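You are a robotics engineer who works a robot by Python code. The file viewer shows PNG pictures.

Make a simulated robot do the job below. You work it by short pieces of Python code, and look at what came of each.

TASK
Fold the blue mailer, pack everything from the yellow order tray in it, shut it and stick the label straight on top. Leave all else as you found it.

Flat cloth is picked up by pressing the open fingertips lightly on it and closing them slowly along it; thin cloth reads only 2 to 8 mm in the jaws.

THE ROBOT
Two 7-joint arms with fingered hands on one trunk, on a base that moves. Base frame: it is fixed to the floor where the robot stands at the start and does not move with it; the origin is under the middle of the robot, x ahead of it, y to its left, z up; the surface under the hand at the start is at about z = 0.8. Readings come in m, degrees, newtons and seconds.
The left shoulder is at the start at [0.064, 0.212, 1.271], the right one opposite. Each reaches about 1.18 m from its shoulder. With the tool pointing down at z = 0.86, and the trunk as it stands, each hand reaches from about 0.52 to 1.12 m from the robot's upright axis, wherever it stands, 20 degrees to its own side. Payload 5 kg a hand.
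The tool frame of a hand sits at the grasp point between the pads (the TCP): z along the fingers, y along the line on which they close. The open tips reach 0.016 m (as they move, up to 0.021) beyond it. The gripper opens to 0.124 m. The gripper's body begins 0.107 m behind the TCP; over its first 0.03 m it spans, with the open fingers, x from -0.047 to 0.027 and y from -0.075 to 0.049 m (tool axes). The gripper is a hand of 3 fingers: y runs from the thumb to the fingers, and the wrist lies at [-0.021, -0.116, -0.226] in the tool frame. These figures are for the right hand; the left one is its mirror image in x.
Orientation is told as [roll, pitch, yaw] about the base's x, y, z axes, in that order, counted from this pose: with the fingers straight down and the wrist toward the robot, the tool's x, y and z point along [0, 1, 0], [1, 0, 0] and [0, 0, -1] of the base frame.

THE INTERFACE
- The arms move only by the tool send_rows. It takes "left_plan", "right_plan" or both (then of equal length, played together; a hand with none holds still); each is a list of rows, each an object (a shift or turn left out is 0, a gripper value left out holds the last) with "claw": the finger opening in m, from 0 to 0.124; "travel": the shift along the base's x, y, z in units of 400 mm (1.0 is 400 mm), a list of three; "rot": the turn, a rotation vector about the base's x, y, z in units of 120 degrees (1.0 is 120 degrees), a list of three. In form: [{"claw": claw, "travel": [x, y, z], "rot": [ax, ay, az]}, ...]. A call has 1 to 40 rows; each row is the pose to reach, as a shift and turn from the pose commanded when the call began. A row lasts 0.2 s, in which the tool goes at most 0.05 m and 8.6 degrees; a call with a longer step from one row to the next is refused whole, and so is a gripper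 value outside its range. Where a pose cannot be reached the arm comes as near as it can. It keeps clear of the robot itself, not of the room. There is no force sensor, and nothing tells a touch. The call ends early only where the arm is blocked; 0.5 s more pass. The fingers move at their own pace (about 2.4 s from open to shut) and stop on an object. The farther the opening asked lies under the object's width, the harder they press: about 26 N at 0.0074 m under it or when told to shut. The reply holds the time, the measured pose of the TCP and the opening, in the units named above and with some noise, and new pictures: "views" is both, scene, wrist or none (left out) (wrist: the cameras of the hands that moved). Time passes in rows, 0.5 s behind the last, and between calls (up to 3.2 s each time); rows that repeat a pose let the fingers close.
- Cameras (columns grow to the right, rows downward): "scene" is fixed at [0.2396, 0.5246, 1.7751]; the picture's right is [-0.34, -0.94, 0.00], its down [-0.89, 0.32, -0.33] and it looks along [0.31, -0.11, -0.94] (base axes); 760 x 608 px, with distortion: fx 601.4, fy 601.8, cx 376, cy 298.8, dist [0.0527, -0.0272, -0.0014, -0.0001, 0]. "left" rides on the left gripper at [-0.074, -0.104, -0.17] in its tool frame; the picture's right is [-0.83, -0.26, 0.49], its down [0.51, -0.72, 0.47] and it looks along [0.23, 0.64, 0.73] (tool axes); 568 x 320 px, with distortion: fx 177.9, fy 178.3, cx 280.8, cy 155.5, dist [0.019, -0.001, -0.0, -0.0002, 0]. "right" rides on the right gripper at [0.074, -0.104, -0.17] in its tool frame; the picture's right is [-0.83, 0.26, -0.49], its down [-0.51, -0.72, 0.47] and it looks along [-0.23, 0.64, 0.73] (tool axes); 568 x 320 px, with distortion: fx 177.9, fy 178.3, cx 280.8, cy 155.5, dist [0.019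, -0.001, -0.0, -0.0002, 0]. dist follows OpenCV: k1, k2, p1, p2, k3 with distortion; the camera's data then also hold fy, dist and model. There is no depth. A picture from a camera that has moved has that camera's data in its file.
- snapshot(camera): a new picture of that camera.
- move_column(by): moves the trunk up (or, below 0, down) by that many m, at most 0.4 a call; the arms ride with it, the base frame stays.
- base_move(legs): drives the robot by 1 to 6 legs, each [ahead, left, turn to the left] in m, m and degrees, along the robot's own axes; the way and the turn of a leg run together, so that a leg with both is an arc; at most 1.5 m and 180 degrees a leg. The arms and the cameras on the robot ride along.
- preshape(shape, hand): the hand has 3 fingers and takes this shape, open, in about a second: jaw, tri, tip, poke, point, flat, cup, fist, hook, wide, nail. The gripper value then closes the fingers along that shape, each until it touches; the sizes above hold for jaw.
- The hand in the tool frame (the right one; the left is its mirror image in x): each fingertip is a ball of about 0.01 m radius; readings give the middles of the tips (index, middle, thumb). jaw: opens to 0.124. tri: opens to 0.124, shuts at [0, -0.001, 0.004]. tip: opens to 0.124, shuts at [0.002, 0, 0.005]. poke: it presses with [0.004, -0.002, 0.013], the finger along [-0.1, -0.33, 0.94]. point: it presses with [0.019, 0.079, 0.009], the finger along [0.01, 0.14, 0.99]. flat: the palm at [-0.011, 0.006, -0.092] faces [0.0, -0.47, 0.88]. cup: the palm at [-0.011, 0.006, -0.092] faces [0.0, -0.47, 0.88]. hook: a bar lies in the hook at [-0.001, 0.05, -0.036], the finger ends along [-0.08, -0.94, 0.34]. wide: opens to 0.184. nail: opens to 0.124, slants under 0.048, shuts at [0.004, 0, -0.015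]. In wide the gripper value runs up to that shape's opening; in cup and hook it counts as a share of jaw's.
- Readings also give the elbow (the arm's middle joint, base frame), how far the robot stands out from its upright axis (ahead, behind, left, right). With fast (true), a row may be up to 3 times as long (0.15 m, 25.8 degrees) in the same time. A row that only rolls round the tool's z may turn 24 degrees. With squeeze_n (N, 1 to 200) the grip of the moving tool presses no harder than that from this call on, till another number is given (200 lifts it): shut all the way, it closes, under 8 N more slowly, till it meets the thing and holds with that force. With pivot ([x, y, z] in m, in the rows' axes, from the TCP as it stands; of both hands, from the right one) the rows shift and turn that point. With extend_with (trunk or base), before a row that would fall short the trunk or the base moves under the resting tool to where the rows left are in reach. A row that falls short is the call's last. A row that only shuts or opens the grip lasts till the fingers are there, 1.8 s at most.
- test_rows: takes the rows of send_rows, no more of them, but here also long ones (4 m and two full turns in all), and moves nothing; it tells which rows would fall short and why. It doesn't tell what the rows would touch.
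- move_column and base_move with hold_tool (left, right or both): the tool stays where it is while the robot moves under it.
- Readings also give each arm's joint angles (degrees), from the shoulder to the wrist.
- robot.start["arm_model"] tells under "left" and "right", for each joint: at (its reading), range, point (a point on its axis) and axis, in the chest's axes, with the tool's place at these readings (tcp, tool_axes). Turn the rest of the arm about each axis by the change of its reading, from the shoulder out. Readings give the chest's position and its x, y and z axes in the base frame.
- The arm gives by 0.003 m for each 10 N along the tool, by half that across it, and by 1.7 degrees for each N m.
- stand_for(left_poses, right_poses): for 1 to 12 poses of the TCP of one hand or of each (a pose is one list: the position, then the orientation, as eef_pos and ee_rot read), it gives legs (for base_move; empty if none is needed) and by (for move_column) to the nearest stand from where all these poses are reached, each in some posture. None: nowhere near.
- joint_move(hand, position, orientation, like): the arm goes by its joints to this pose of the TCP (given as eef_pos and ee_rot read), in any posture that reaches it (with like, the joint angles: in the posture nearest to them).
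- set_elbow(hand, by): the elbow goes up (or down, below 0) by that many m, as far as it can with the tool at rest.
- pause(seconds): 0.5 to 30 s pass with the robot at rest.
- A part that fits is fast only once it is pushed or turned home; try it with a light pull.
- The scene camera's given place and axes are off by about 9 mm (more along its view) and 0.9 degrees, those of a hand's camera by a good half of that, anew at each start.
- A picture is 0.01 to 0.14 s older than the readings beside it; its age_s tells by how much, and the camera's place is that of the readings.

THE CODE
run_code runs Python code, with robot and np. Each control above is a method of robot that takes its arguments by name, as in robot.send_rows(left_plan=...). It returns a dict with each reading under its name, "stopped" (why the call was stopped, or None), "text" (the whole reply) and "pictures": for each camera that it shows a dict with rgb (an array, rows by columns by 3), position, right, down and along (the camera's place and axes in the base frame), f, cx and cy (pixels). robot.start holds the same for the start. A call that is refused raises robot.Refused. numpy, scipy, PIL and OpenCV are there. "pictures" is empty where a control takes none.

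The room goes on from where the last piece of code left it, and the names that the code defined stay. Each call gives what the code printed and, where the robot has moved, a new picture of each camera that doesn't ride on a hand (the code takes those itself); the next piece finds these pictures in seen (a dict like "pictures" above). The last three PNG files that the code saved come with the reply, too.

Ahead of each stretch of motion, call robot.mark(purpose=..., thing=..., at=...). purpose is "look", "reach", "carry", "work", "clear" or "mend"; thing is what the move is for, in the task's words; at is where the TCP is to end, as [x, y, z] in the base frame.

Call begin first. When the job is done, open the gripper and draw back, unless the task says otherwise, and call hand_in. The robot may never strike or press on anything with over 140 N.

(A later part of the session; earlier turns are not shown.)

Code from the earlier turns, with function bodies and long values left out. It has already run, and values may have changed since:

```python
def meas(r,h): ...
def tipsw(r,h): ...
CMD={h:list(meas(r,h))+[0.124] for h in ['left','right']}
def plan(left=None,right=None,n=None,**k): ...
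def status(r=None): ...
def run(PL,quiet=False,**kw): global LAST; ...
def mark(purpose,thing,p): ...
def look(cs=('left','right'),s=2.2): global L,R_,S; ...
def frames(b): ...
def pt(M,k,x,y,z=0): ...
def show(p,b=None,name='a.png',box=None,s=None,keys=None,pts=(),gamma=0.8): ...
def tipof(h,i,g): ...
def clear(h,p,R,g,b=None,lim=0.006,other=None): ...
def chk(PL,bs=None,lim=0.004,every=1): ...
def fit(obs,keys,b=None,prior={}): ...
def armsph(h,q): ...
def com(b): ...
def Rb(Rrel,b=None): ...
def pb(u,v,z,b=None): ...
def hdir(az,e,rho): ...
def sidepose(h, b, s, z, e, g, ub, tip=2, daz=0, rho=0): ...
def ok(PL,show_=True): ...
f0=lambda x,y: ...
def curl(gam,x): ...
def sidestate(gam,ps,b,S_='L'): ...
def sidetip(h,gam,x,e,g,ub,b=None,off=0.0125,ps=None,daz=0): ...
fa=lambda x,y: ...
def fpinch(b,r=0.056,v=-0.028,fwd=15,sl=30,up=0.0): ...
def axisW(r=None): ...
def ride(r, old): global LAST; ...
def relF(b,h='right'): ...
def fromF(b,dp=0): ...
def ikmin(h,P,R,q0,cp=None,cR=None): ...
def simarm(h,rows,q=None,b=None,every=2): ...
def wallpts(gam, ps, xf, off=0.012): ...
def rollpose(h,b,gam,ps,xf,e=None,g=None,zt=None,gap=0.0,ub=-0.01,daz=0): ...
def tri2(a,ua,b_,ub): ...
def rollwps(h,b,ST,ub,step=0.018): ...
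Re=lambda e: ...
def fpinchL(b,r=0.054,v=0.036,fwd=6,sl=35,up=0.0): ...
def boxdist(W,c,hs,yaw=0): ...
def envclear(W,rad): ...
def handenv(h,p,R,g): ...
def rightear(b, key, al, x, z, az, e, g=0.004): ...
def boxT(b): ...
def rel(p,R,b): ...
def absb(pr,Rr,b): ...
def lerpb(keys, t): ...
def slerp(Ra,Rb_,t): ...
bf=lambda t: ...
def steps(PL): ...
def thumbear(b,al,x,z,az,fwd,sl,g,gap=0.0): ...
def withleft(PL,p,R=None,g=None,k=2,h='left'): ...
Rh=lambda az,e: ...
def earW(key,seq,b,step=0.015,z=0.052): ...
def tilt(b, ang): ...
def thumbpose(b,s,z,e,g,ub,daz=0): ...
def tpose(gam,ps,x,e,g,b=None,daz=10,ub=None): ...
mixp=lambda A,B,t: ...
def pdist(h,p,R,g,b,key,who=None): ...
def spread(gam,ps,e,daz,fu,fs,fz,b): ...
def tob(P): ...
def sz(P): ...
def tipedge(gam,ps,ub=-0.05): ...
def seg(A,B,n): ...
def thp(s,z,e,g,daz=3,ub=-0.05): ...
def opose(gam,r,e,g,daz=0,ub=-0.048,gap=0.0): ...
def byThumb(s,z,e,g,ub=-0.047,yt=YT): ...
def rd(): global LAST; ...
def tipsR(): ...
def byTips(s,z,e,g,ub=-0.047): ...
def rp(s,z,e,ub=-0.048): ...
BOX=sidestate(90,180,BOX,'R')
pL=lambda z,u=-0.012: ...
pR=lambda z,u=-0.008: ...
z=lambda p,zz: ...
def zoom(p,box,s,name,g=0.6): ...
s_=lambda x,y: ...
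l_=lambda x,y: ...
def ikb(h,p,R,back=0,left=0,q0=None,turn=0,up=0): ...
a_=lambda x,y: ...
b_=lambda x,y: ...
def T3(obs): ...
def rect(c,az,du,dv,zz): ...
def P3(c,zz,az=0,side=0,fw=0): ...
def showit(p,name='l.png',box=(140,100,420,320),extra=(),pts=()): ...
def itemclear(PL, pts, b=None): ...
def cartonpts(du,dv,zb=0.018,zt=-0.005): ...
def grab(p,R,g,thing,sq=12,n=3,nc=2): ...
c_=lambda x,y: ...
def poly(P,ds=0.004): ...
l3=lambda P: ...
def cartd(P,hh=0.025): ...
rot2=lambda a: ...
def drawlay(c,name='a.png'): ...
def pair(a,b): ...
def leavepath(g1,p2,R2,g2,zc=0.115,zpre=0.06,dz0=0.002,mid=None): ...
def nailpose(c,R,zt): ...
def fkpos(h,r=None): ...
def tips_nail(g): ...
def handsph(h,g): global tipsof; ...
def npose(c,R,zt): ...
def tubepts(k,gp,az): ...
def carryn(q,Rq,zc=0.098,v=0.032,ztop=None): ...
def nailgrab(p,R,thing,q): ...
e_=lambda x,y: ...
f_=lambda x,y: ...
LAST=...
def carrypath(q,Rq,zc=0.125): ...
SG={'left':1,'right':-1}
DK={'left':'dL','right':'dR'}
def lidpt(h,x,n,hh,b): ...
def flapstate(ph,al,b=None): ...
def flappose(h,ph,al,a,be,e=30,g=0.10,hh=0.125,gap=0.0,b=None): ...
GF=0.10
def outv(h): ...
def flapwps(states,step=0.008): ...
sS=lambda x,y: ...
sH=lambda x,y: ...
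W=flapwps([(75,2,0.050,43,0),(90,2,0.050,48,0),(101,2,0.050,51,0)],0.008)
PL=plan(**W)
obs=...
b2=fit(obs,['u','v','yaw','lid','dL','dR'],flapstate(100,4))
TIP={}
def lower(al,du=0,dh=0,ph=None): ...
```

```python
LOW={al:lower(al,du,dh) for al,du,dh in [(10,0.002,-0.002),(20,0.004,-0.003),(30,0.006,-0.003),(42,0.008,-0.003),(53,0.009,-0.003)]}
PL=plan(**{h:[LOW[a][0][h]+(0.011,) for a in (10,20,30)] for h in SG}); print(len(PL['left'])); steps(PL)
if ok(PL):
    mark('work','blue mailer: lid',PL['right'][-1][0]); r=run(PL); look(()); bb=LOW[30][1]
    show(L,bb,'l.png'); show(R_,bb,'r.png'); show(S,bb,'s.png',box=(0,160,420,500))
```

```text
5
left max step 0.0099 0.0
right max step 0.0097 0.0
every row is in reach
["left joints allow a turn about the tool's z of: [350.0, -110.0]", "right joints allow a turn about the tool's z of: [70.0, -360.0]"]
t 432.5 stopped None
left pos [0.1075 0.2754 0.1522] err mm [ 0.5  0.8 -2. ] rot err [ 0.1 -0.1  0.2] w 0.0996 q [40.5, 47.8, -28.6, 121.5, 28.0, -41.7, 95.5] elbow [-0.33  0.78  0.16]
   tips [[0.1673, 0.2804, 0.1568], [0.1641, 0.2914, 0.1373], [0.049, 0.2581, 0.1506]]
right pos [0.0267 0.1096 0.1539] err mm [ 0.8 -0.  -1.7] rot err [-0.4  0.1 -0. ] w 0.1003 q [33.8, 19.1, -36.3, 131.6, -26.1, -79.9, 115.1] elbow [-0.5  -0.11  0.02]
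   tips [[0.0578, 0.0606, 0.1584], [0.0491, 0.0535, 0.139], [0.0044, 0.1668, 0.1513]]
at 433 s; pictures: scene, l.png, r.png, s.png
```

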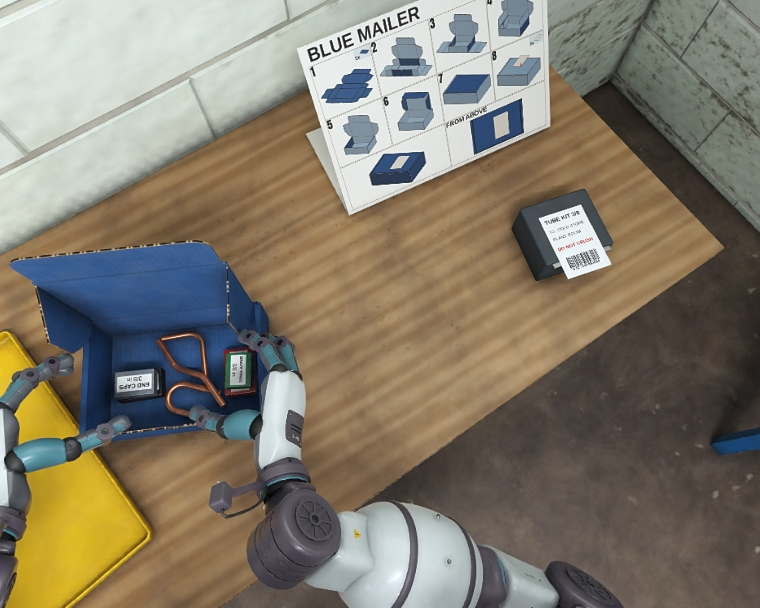

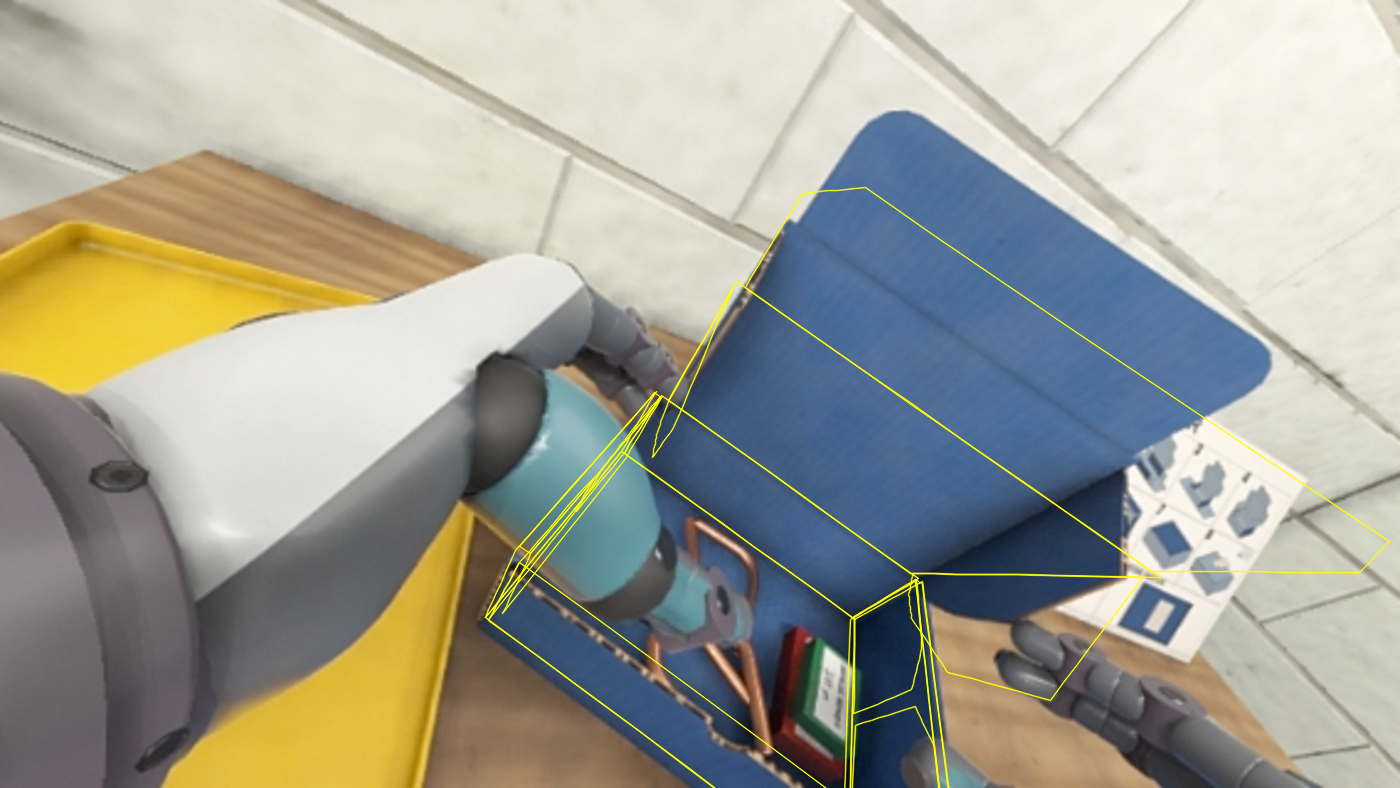

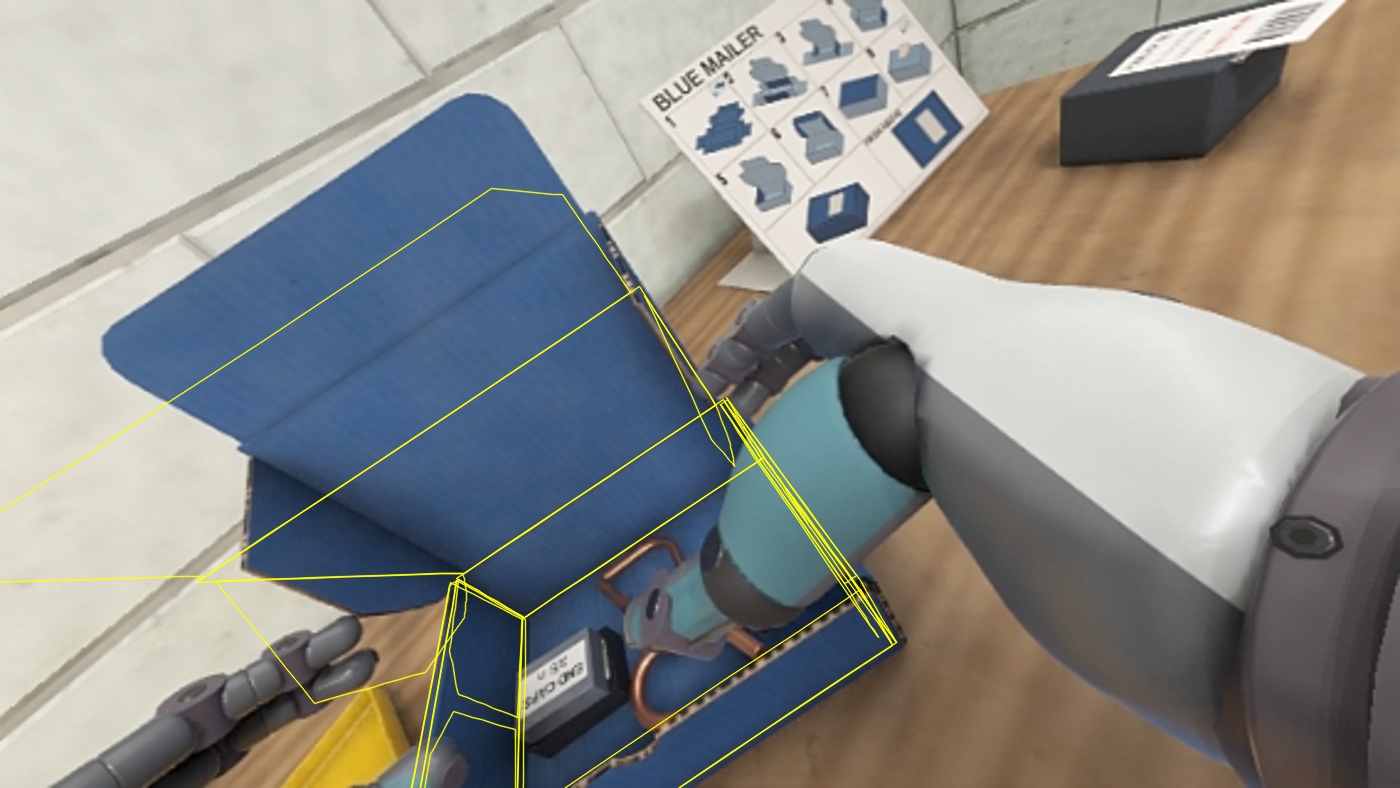

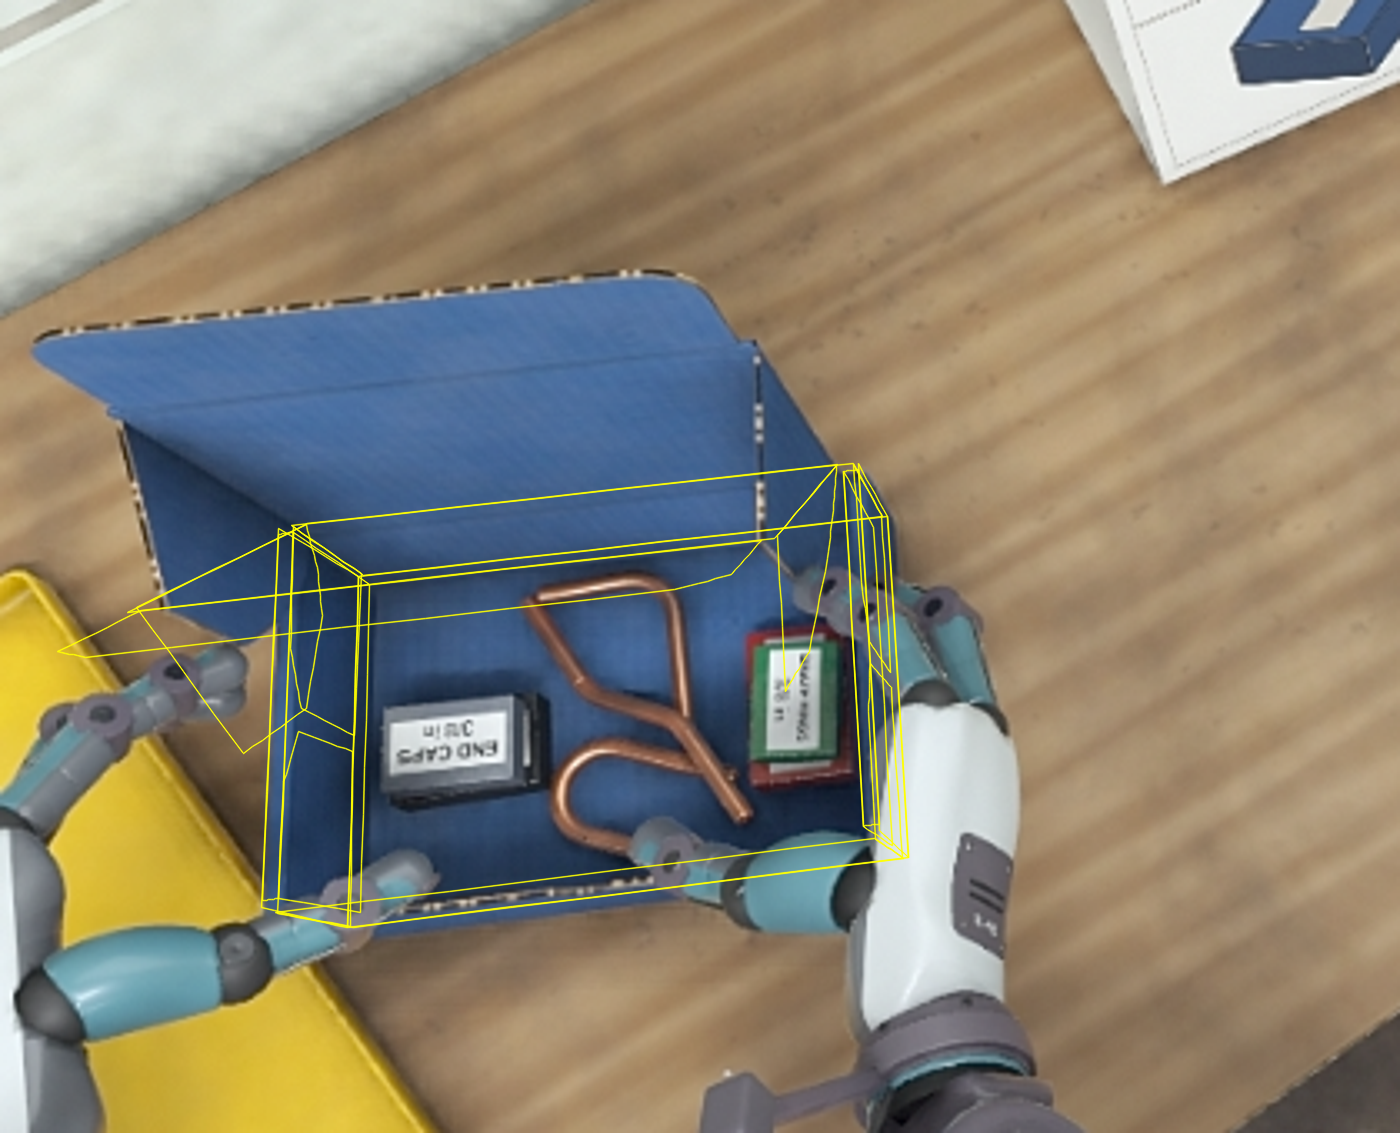

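```python
obs=[(S,('lid',0.169,-0.122),sS(755,341)),(S,('lid',0.169,0.122),sS(107,411)),
 (S,('dR',0.071,0.137),sS(761,540)),(S,('dL',0.071,-0.137),sS(163,605)),(L,('lid',0.169,0.122),sH(790,221)),(R_,('lid',0.169,-0.122),sH(592,211)),(L,('dR',0.071,0.137),sH(1122,580)),(R_,('dL',0.071,-0.137),sH(243,569)),(R_,('dL',0.071,-0.075),sH(360,615)),(L,('base',-0.087,0.132),sH(478,617)),(R_,('base',-0.087,-0.132),sH(905,645))]
b2=fit(obs,['u','v','yaw','lid','dL','dR'],dict(BOX))
for h in SG:
    M=frames(b2); print(h,'tips in flap',((tipsw(LAST,h)-M[DK[h]][:3,3])@M[DK[h]][:3,:3]).round(3).tolist())
BOX.update(b2)
def fpin(h,b,a=0.050,hh=0.112,be=23,e=30):
    M=frames(b); R=Rb(hdir(-SG[h]*be,e,SG[h]*90),b); c=pt(M,DK[h],a,-SG[h]*hh,0); return c-R@np.array([0,0,0.004]),R
bb=flapstate(98,2)
o={h:fpin(h,bb) for h in SG}
for h,h2 in (('left','right'),('right','left')):
    p,R=o[h]; q=ikmin(h,p,R,LAST[h+'_joint angles']); A,ra=armsph(h,q[0]); M=frames(bb)
    print(h,tob(p).round(3),[(n_,pdist(h,p,R,0.002,bb,DK[h],[n_])[0].round(4),pdist(h,p,R,0.002,bb,DK[h],[n_])[2].round(3)) for n_ in ('index','middle','thumb')],clear(h,p,R,0.002,bb,0.02,o[h2]+(0.002,)),q[0].astype(int),q[3].round(2),round(envclear(A,ra).min()*1000))
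    print('  wrist',tob(p+R@[SG[h]*0.021,-0.116,-0.226]).round(3))
```

```text
{'u': 0.1083, 'v': 0.1738, 'yaw': -27.6, 'lid': 2.2, 'dL': 95.9, 'dR': 94.1} res [0.4 1.9 2.2 0.9 0.7 3.  2.2 2.1 1.6 2.1 2.8]
left tips in flap [[0.083, -0.078, -0.008], [0.09, -0.059, -0.017], [0.184, -0.074, 0.056]]
right tips in flap [[0.078, 0.079, -0.007], [0.082, 0.06, -0.018], [0.179, 0.075, 0.055]]
left [0.033 0.116 0.194] [('index', np.float64(-0.0041), array([ 0.04 , -0.119, -0.007])), ('middle', np.float64(0.0022), array([ 0.051, -0.098, -0.013])), ('thumb', np.float64(-0.0026), array([ 0.056, -0.114,  0.01 ]))] {'dL': ('index', -4)} [ 46  29 -27 119   0 -67 110] [-0.29  0.65  0.09] 54
  wrist [-0.202  0.09   0.289]
right [ 0.033 -0.116  0.194] [('index', np.float64(-0.0043), array([ 0.04 ,  0.119, -0.007])), ('middle', np.float64(0.002), array([ 0.051,  0.098, -0.013])), ('thumb', np.float64(-0.0028), array([0.056, 0.114, 0.01 ]))] {'dR': ('index', -4)} [ 43   5 -35 119 -46 -99 120] [-0.41 -0.02  0.03] 103
  wrist [-0.202 -0.09   0.289]
at 433 s; pictures: none, as the robot has not moved
```

```python
b55=flapstate(56,1)
P55={h:fpin(h,b55,0.050,0.112,33) for h in SG}
W={}
for h in SG:
    p,R,g=CMD[h]; p5,R5=P55[h]; R1=slerp(R,R5,0.5)
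    t1=lidpt(h,0.045,0.078,0.092,b55); t2=lidpt(h,0.075,0.05,0.115,b55)
    W[h]=[(t1-R1@tipof(h,0,0.1),R1,0.1,0.018),(t2-R5@tipof(h,0,0.085),R5,0.085,0.02),(p5,R5,0.05,0.015)]
    print(h,[tob(w[0]).round(3) for w in W[h]])
PL=plan(**W); print(len(PL['left'])); steps(PL); chk(PL,b55,lim=0.008); simarm('left',PL['left'],every=3)
if ok(PL):
    mark('mend','blue mailer: dust flaps',PL['right'][-1][0]); r=run(PL); look(())
    show(L,b55,'l.png'); show(R_,b55,'r.png'); show(S,b55,'s.png',box=(0,160,420,500))
```

```text
left [array([-0.036,  0.127,  0.167]), array([0.002, 0.157, 0.19 ]), array([0.043, 0.152, 0.195])]
right [array([-0.037, -0.129,  0.167]), array([ 0.002, -0.157,  0.19 ]), array([ 0.043, -0.152,  0.195])]
9
left max step 0.0186 3.3
right max step 0.0178 4.3
2 {'left': {'dL': ('index', 7)}, 'right': {'dR': ('index', 7)}}
0 [0.118 0.286 0.159] [ 40  47 -27 122  26 -44  98] 0.0 0.0 el [-0.34  0.77  0.15] env 98 box 249
3 [0.159 0.308 0.179] [ 42  43 -24 121  19 -51 102] 0.0 0.0 el [-0.33  0.75  0.13] env 101 box 241
6 [0.198 0.302 0.192] [ 46  39 -25 117  16 -56 103] 0.0 0.0 el [-0.3   0.72  0.13] env 90 box 220
8 [0.217 0.289 0.195] [ 49  37 -26 114  16 -56 103] 0.0 0.0 el [-0.28  0.7   0.13] env 79 box 204
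every row is in reach
["left joints allow a turn about the tool's z of: [350.0, -110.0]", "right joints allow a turn about the tool's z of: [70.0, -200.0]"]
t 435.0 stopped None
left pos [0.2161 0.289  0.1928] err mm [-0.6  0.4 -2. ] rot err [ 0.2  0.  -0. ] w 0.0511 q [48.4, 36.6, -25.6, 114.0, 15.6, -55.5, 101.8] elbow [-0.28  0.69  0.13]
   tips [[0.2492, 0.2972, 0.1976], [0.246, 0.3101, 0.1766], [0.1871, 0.2691, 0.1908]]
right pos [0.0752 0.0191 0.1936] err mm [-0.9 -0.2 -1.2] rot err [-0.2  0.1 -0. ] w 0.0506 q [40.3, 13.4, -30.5, 125.4, -34.3, -91.2, 116.8] elbow [-0.44 -0.08  0.03]
   tips [[0.0872, -0.015, 0.1977], [0.0753, -0.0163, 0.1781], [0.0759, 0.0571, 0.1919]]
at 435 s; pictures: scene, l.png, r.png, s.png
```

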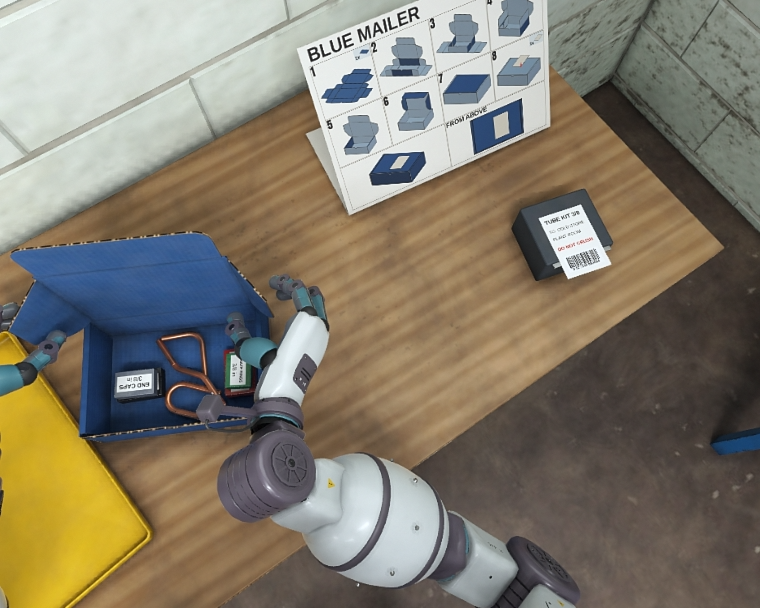

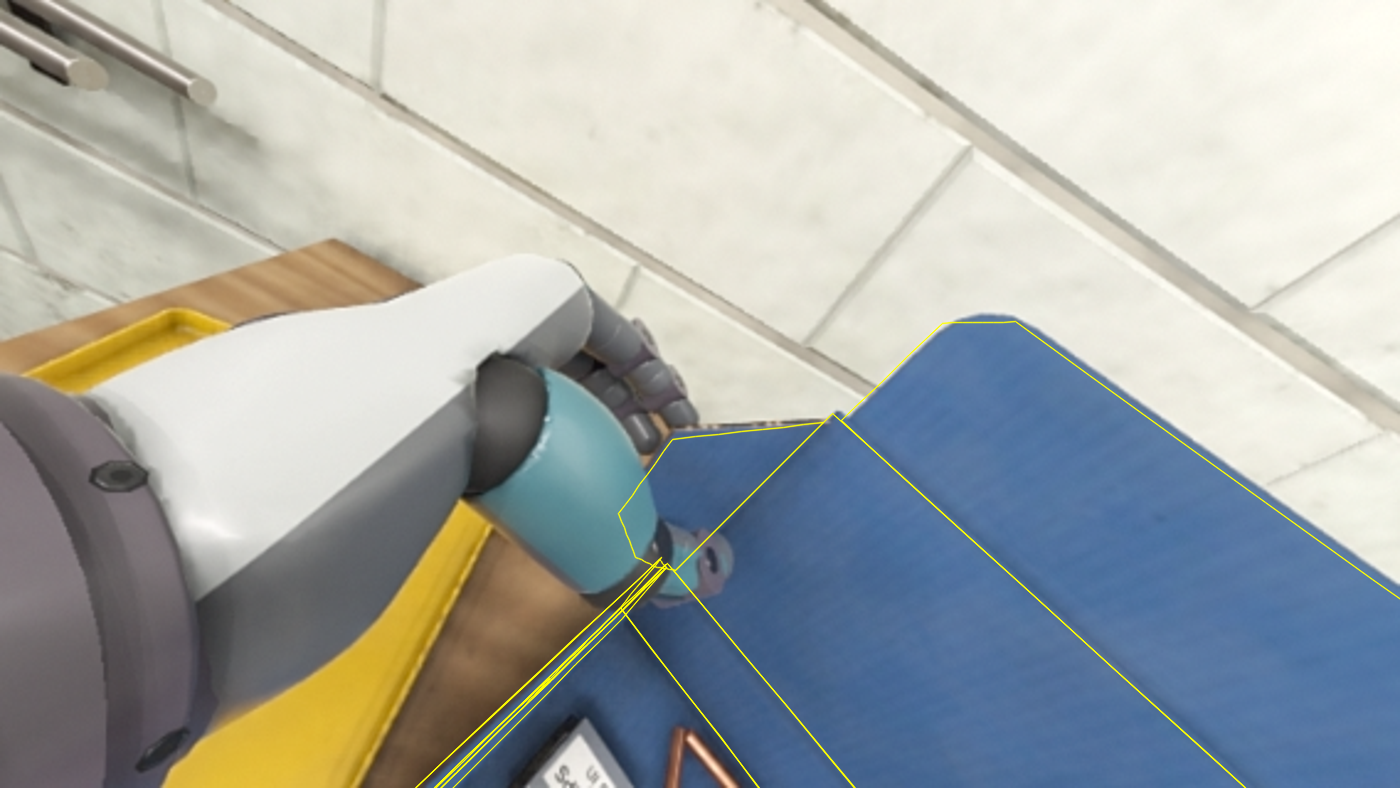

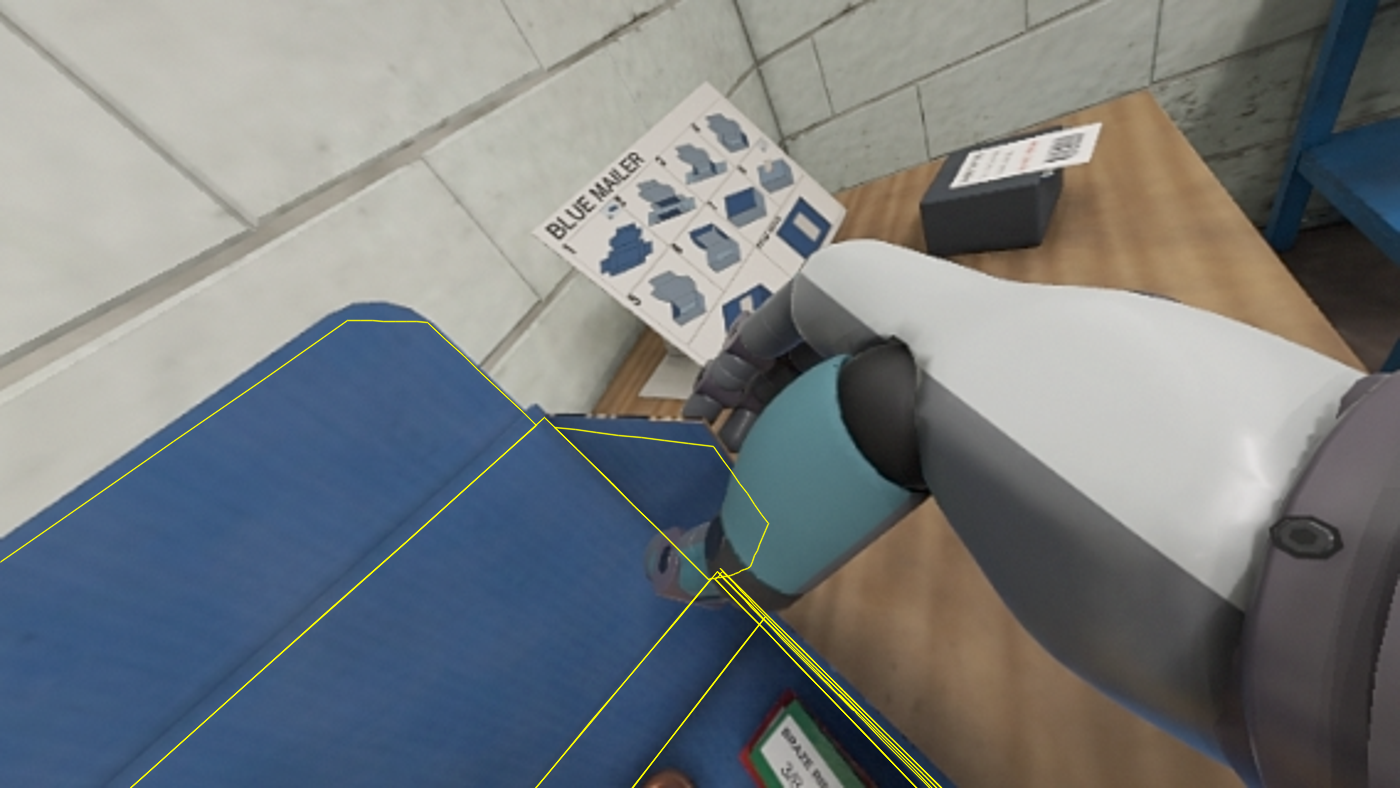

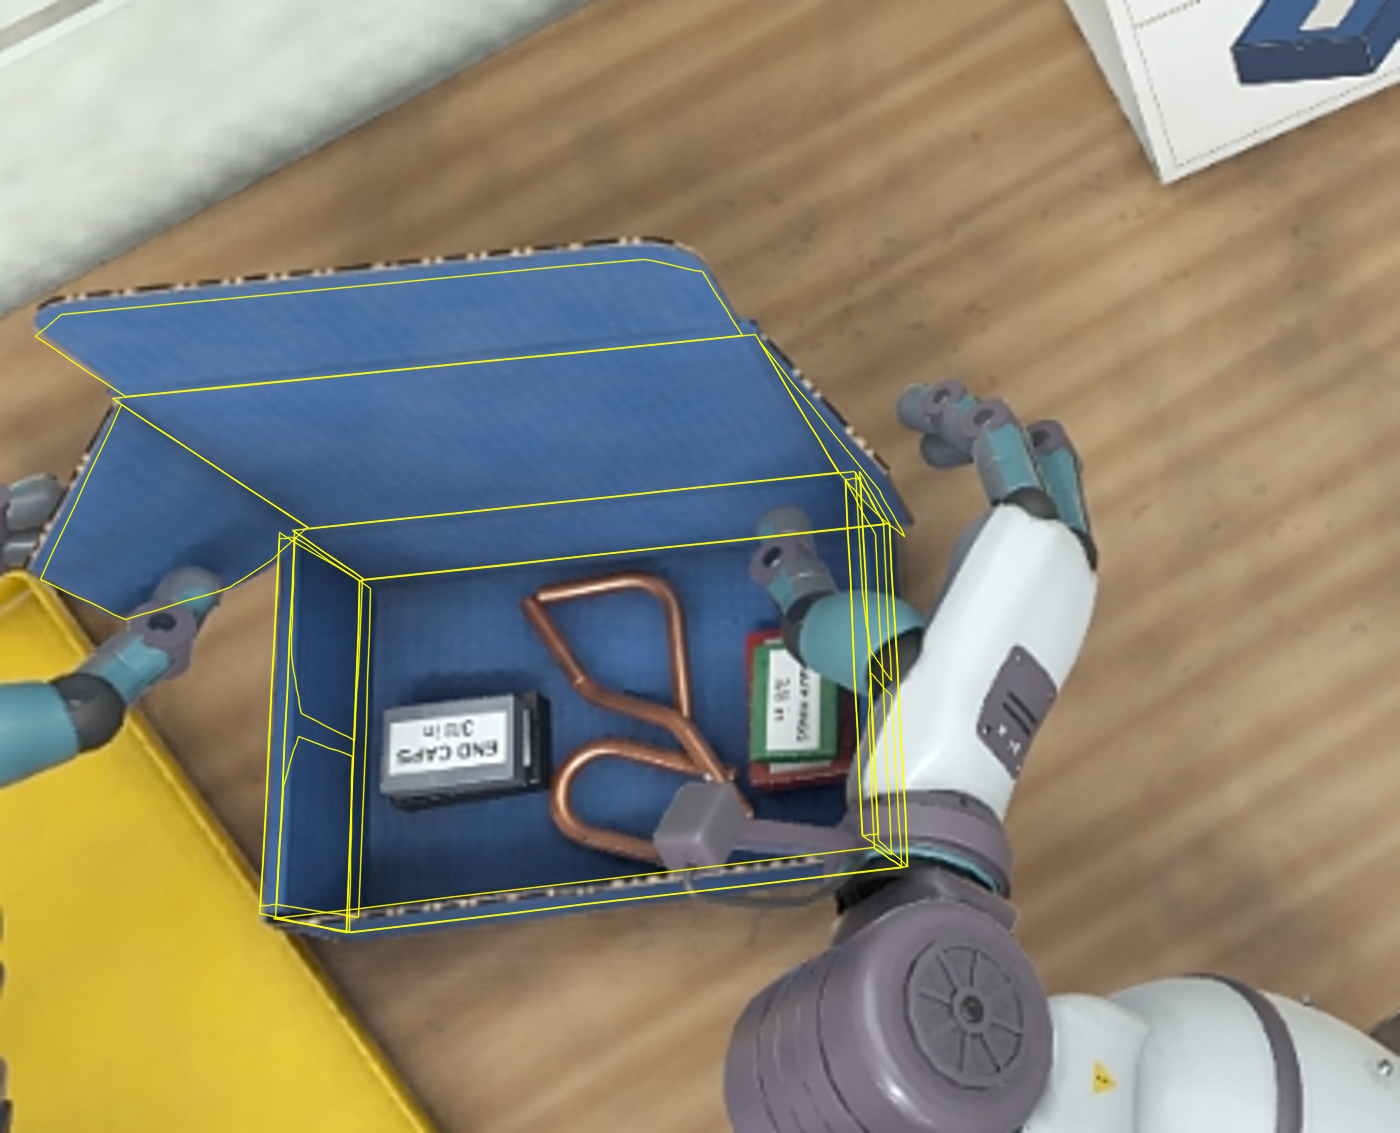

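```python
obs=[(S,('lid',0.169,-0.122),sS(754,321)),(S,('lid',0.169,0.122),sS(112,398)),(S,('base',-0.087,0.132),sS(347,940)),(S,('F',0.08,-0.1295),sS(276,926)),
 (S,('dR',0.071,0.137),sS(888,470)),(S,('dR',0.071,0.075),sS(913,522)),(S,('dL',0.071,-0.137),sS(27,572)),(L,('lid',0.169,0.122),sH(838,411)),(R_,('lid',0.169,-0.122),sH(536,405)),(L,('dL',0.071,-0.137),sH(670,429)),(R_,('dR',0.071,0.137),sH(707,418))]
b2=fit(obs,['u','v','yaw','lid','dL','dR'],dict(b55)); BOX.update(b2)
PN={h:fpin(h,BOX,0.049,0.113,33) for h in SG}
PL={h:[(CMD[h][0]+(PN[h][0]-CMD[h][0])*min(1,(i+1)/3),PN[h][1],0.0) for i in range(7)] for h in SG}
mark('reach','blue mailer: dust flaps',PN['right'][0]); r=run(PL,squeeze_n=22)
for h in SG:
    M=frames(BOX); print(h,r[h+'_fingertips'],'in flap',((tipsw(LAST,h)-M[DK[h]][:3,3])@M[DK[h]][:3,:3]).round(3).tolist())
def backshift(b,du,dv=0):
    b=dict(b); b['u'],b['v']=pb(du,dv,0,b)[:2]; return b
ST=[(68,0,30,0.002),(83,1,26,0.004),(99,2,23,0.006)]
PL=plan(**{h:[fpin(h,backshift(flapstate(ph,al),du),0.049,0.113,be)+(0.0,0.009) for ph,al,be,du in ST] for h in SG}); print(len(PL['left'])); steps(PL)
if max(r['left_gripper_width'],r['right_gripper_width'])<0.012 and ok(PL):
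    mark('work','blue mailer: dust flaps',PL['right'][-1][0]); r=run(PL); look(()); bb=backshift(flapstate(99,2),0.006)
    for h in SG: print(r[h+'_fingertips'])
    show(L,bb,'l.png'); show(R_,bb,'r.png'); show(S,bb,'s.png',box=(0,160,420,500))
```

```text
{'u': 0.1056, 'v': 0.1739, 'yaw': -26.7, 'lid': -1.2, 'dL': 51.8, 'dR': 50.8} res [0.1 1.4 1.4 1.  1.6 1.6 0.6 1.7 4.1 1.4 3.3]
["left joints allow a turn about the tool's z of: [350.0, -110.0]", "right joints allow a turn about the tool's z of: [70.0, -200.0]"]
t 437.7 stopped None
left pos [0.2197 0.2911 0.1962] err mm [-0.  2. -1.] rot err [ 0.3 -0.2  0.4] w 0.0 q [48.9, 36.7, -25.8, 114.3, 14.6, -56.5, 103.2] elbow [-0.28  0.7   0.12]
   tips [[0.2297, 0.2861, 0.2022], [0.2235, 0.2983, 0.1807], [0.2112, 0.2822, 0.1952]]
right pos [0.0805 0.0123 0.1963] err mm [-1.  -0.4 -0.9] rot err [-0.1  0.1 -0. ] w 0.0 q [40.8, 13.9, -29.4, 125.4, -32.5, -90.6, 115.9] elbow [-0.44 -0.08  0.03]
   tips [[0.0942, 0.0096, 0.2089], [0.0776, 0.0051, 0.1819], [0.0837, 0.025, 0.1965]]
left [[-0.0099, 0.0061, 0.0051], [0.0156, 0.0069, 0.0041], [-0.0008, -0.0118, 0.0033]] in flap [[0.046, -0.12, -0.007], [0.059, -0.098, -0.007], [0.05, -0.113, 0.011]]
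right [[0.0176, 0.0042, 0.0052], [-0.0143, 0.0068, 0.0041], [0.0025, -0.0122, 0.0039]] in flap [[0.041, 0.127, -0.005], [0.057, 0.1, -0.006], [0.048, 0.114, 0.012]]
5
left max step 0.0082 2.5
right max step 0.0084 2.6
every row is in reach
["left joints allow a turn about the tool's z of: [340.0, -90.0]", "right joints allow a turn about the tool's z of: [80.0, -220.0]"]
t 439.3 stopped None
left pos [0.1952 0.2659 0.1958] err mm [2.1 6.5 0.9] rot err [ 0.2 -0.4  1.8] w 0.0 q [46.4, 27.8, -26.4, 118.8, -3.3, -69.2, 110.6] elbow [-0.29  0.63  0.08]
   tips [[0.209, 0.2651, 0.202], [0.1963, 0.2725, 0.1806], [0.1893, 0.2547, 0.1973]]
right pos [0.0865 0.0462 0.1942] err mm [-2.7 -6.5 -0.7] rot err [-0.3  0.  -1.4] w 0.0 q [43.6, 6.0, -34.6, 119.2, -46.6, -99.0, 120.6] elbow [-0.41 -0.02  0.03]
   tips [[0.0975, 0.0342, 0.2016], [0.0807, 0.0412, 0.18], [0.0925, 0.0551, 0.1958]]
[[-0.0102, 0.0098, 0.0055], [0.0153, 0.0052, 0.004], [-0.0035, -0.0118, 0.003]]
[[0.0124, 0.011, 0.0067], [-0.015, 0.0054, 0.0025], [0.004, -0.0094, 0.0037]]
at 439 s; pictures: scene, l.png, r.png, s.png
```

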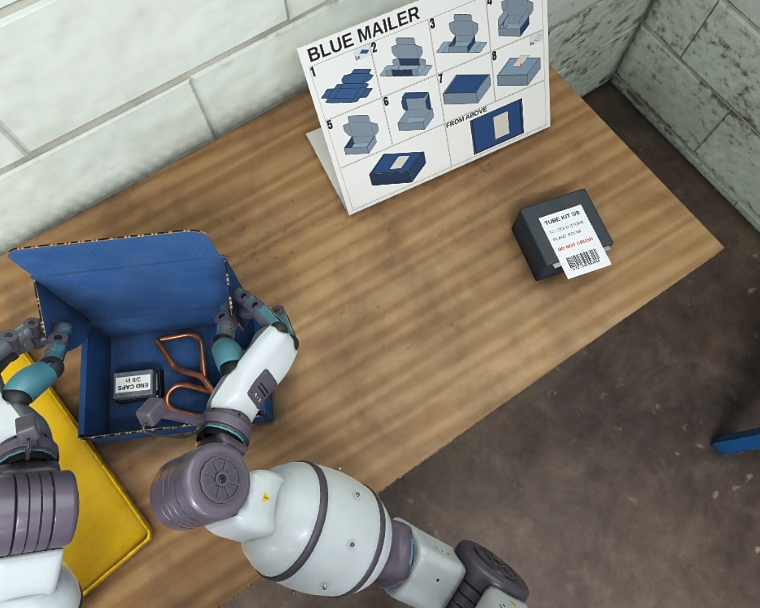

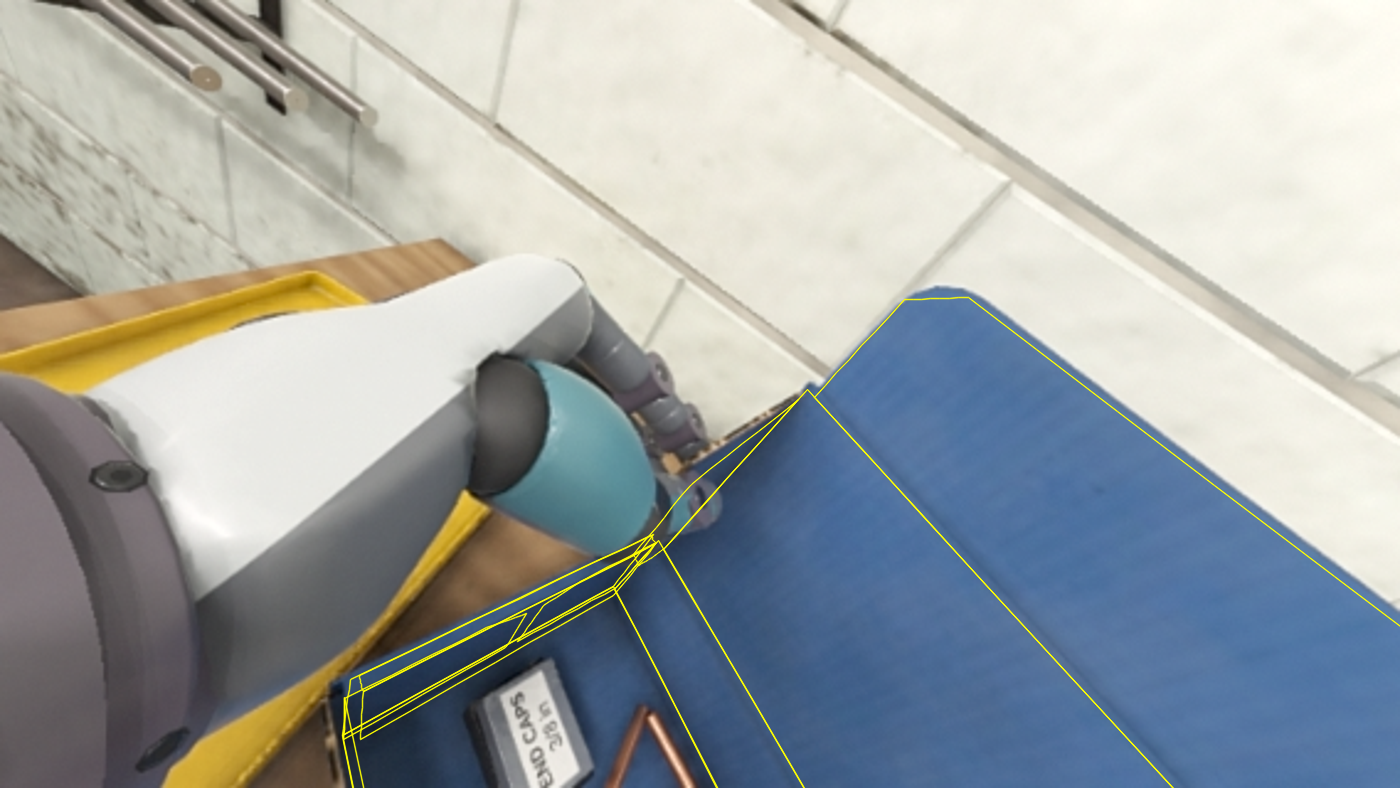

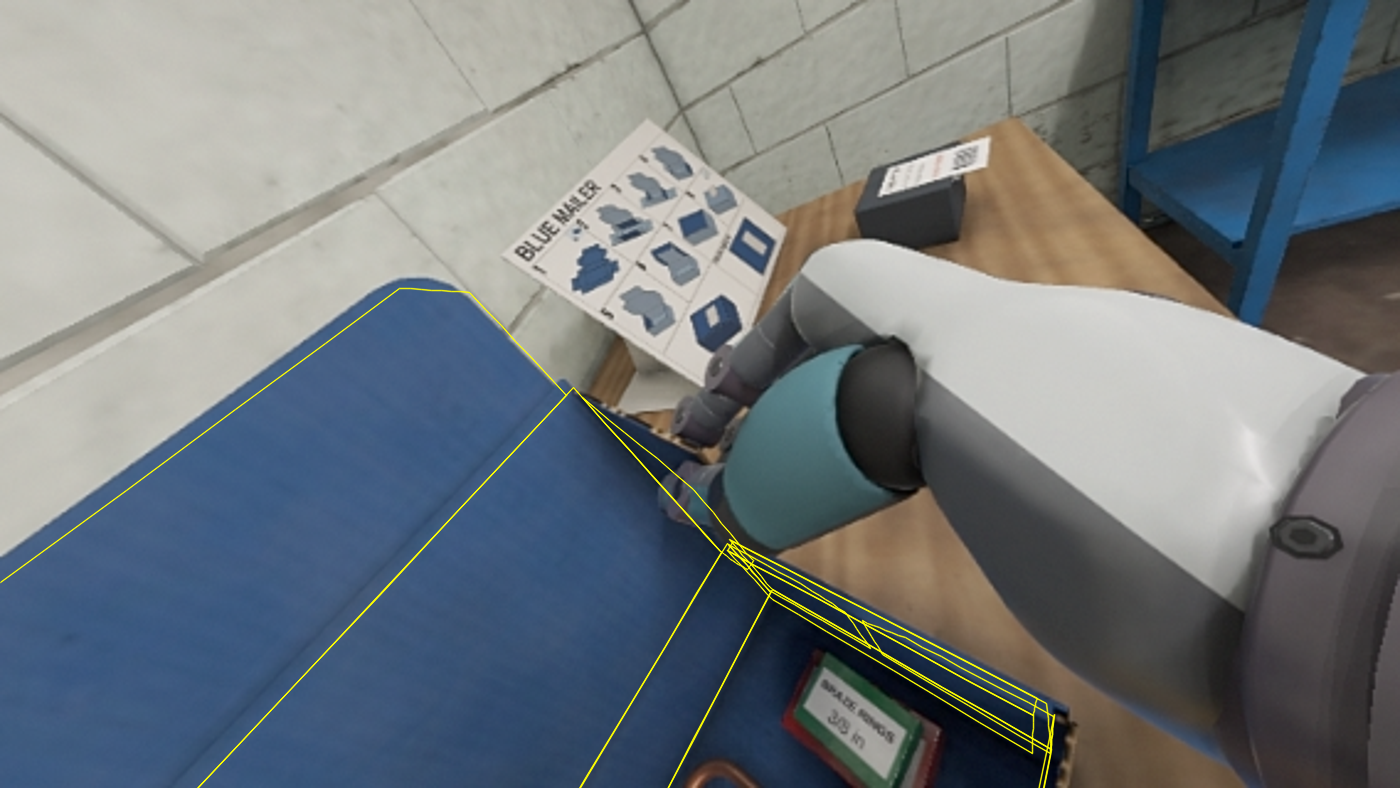

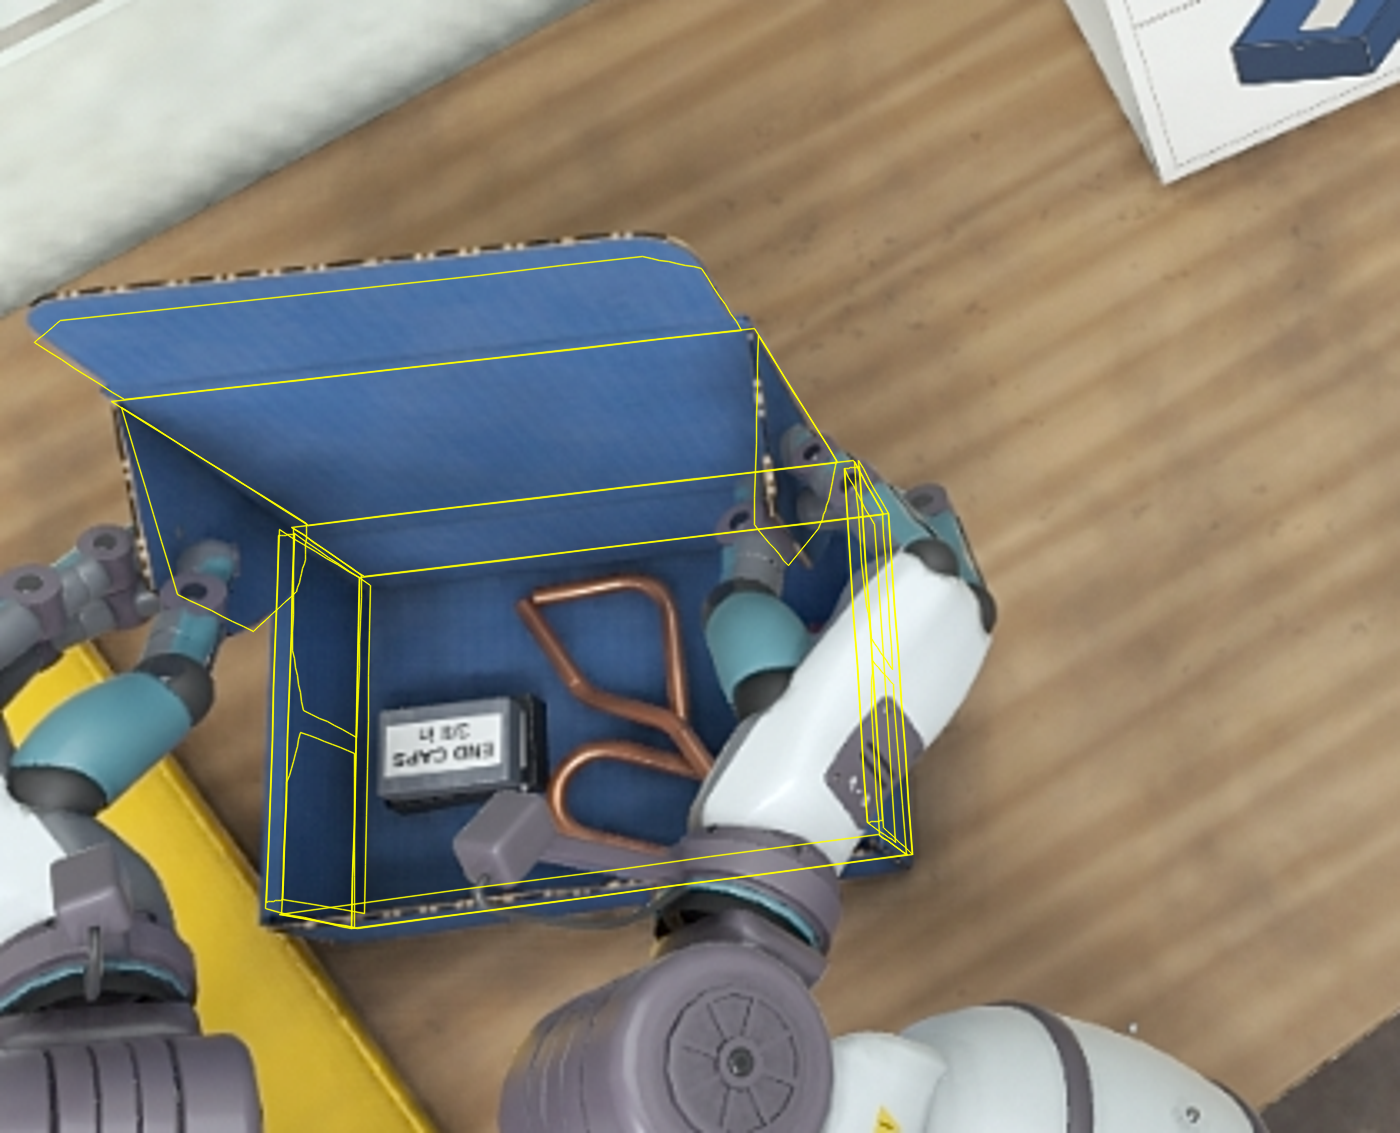

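```python
import inspect
look(()); status()
b=dict(BOX,dL=90,dR=90,lid=0)
show(S,b,'a.png',(0,160,420,500))
show(L,b,'b.png'); show(R_,b,'c.png')
```

```text
t 439.3 stopped None
left pos [0.1952 0.2659 0.1958] err mm [2.1 6.5 0.9] rot err [ 0.2 -0.4  1.8] w 0.0 q [46.4, 27.8, -26.4, 118.8, -3.3, -69.2, 110.6] elbow [-0.29  0.63  0.08]
   tips [[0.209, 0.2651, 0.202], [0.1963, 0.2725, 0.1806], [0.1893, 0.2547, 0.1973]]
right pos [0.0865 0.0462 0.1942] err mm [-2.7 -6.5 -0.7] rot err [-0.3  0.  -1.4] w 0.0 q [43.6, 6.0, -34.6, 119.2, -46.6, -99.0, 120.6] elbow [-0.41 -0.02  0.03]
   tips [[0.0975, 0.0342, 0.2016], [0.0807, 0.0412, 0.18], [0.0925, 0.0551, 0.1958]]
at 439 s; pictures: a.png, b.png, c.png
```

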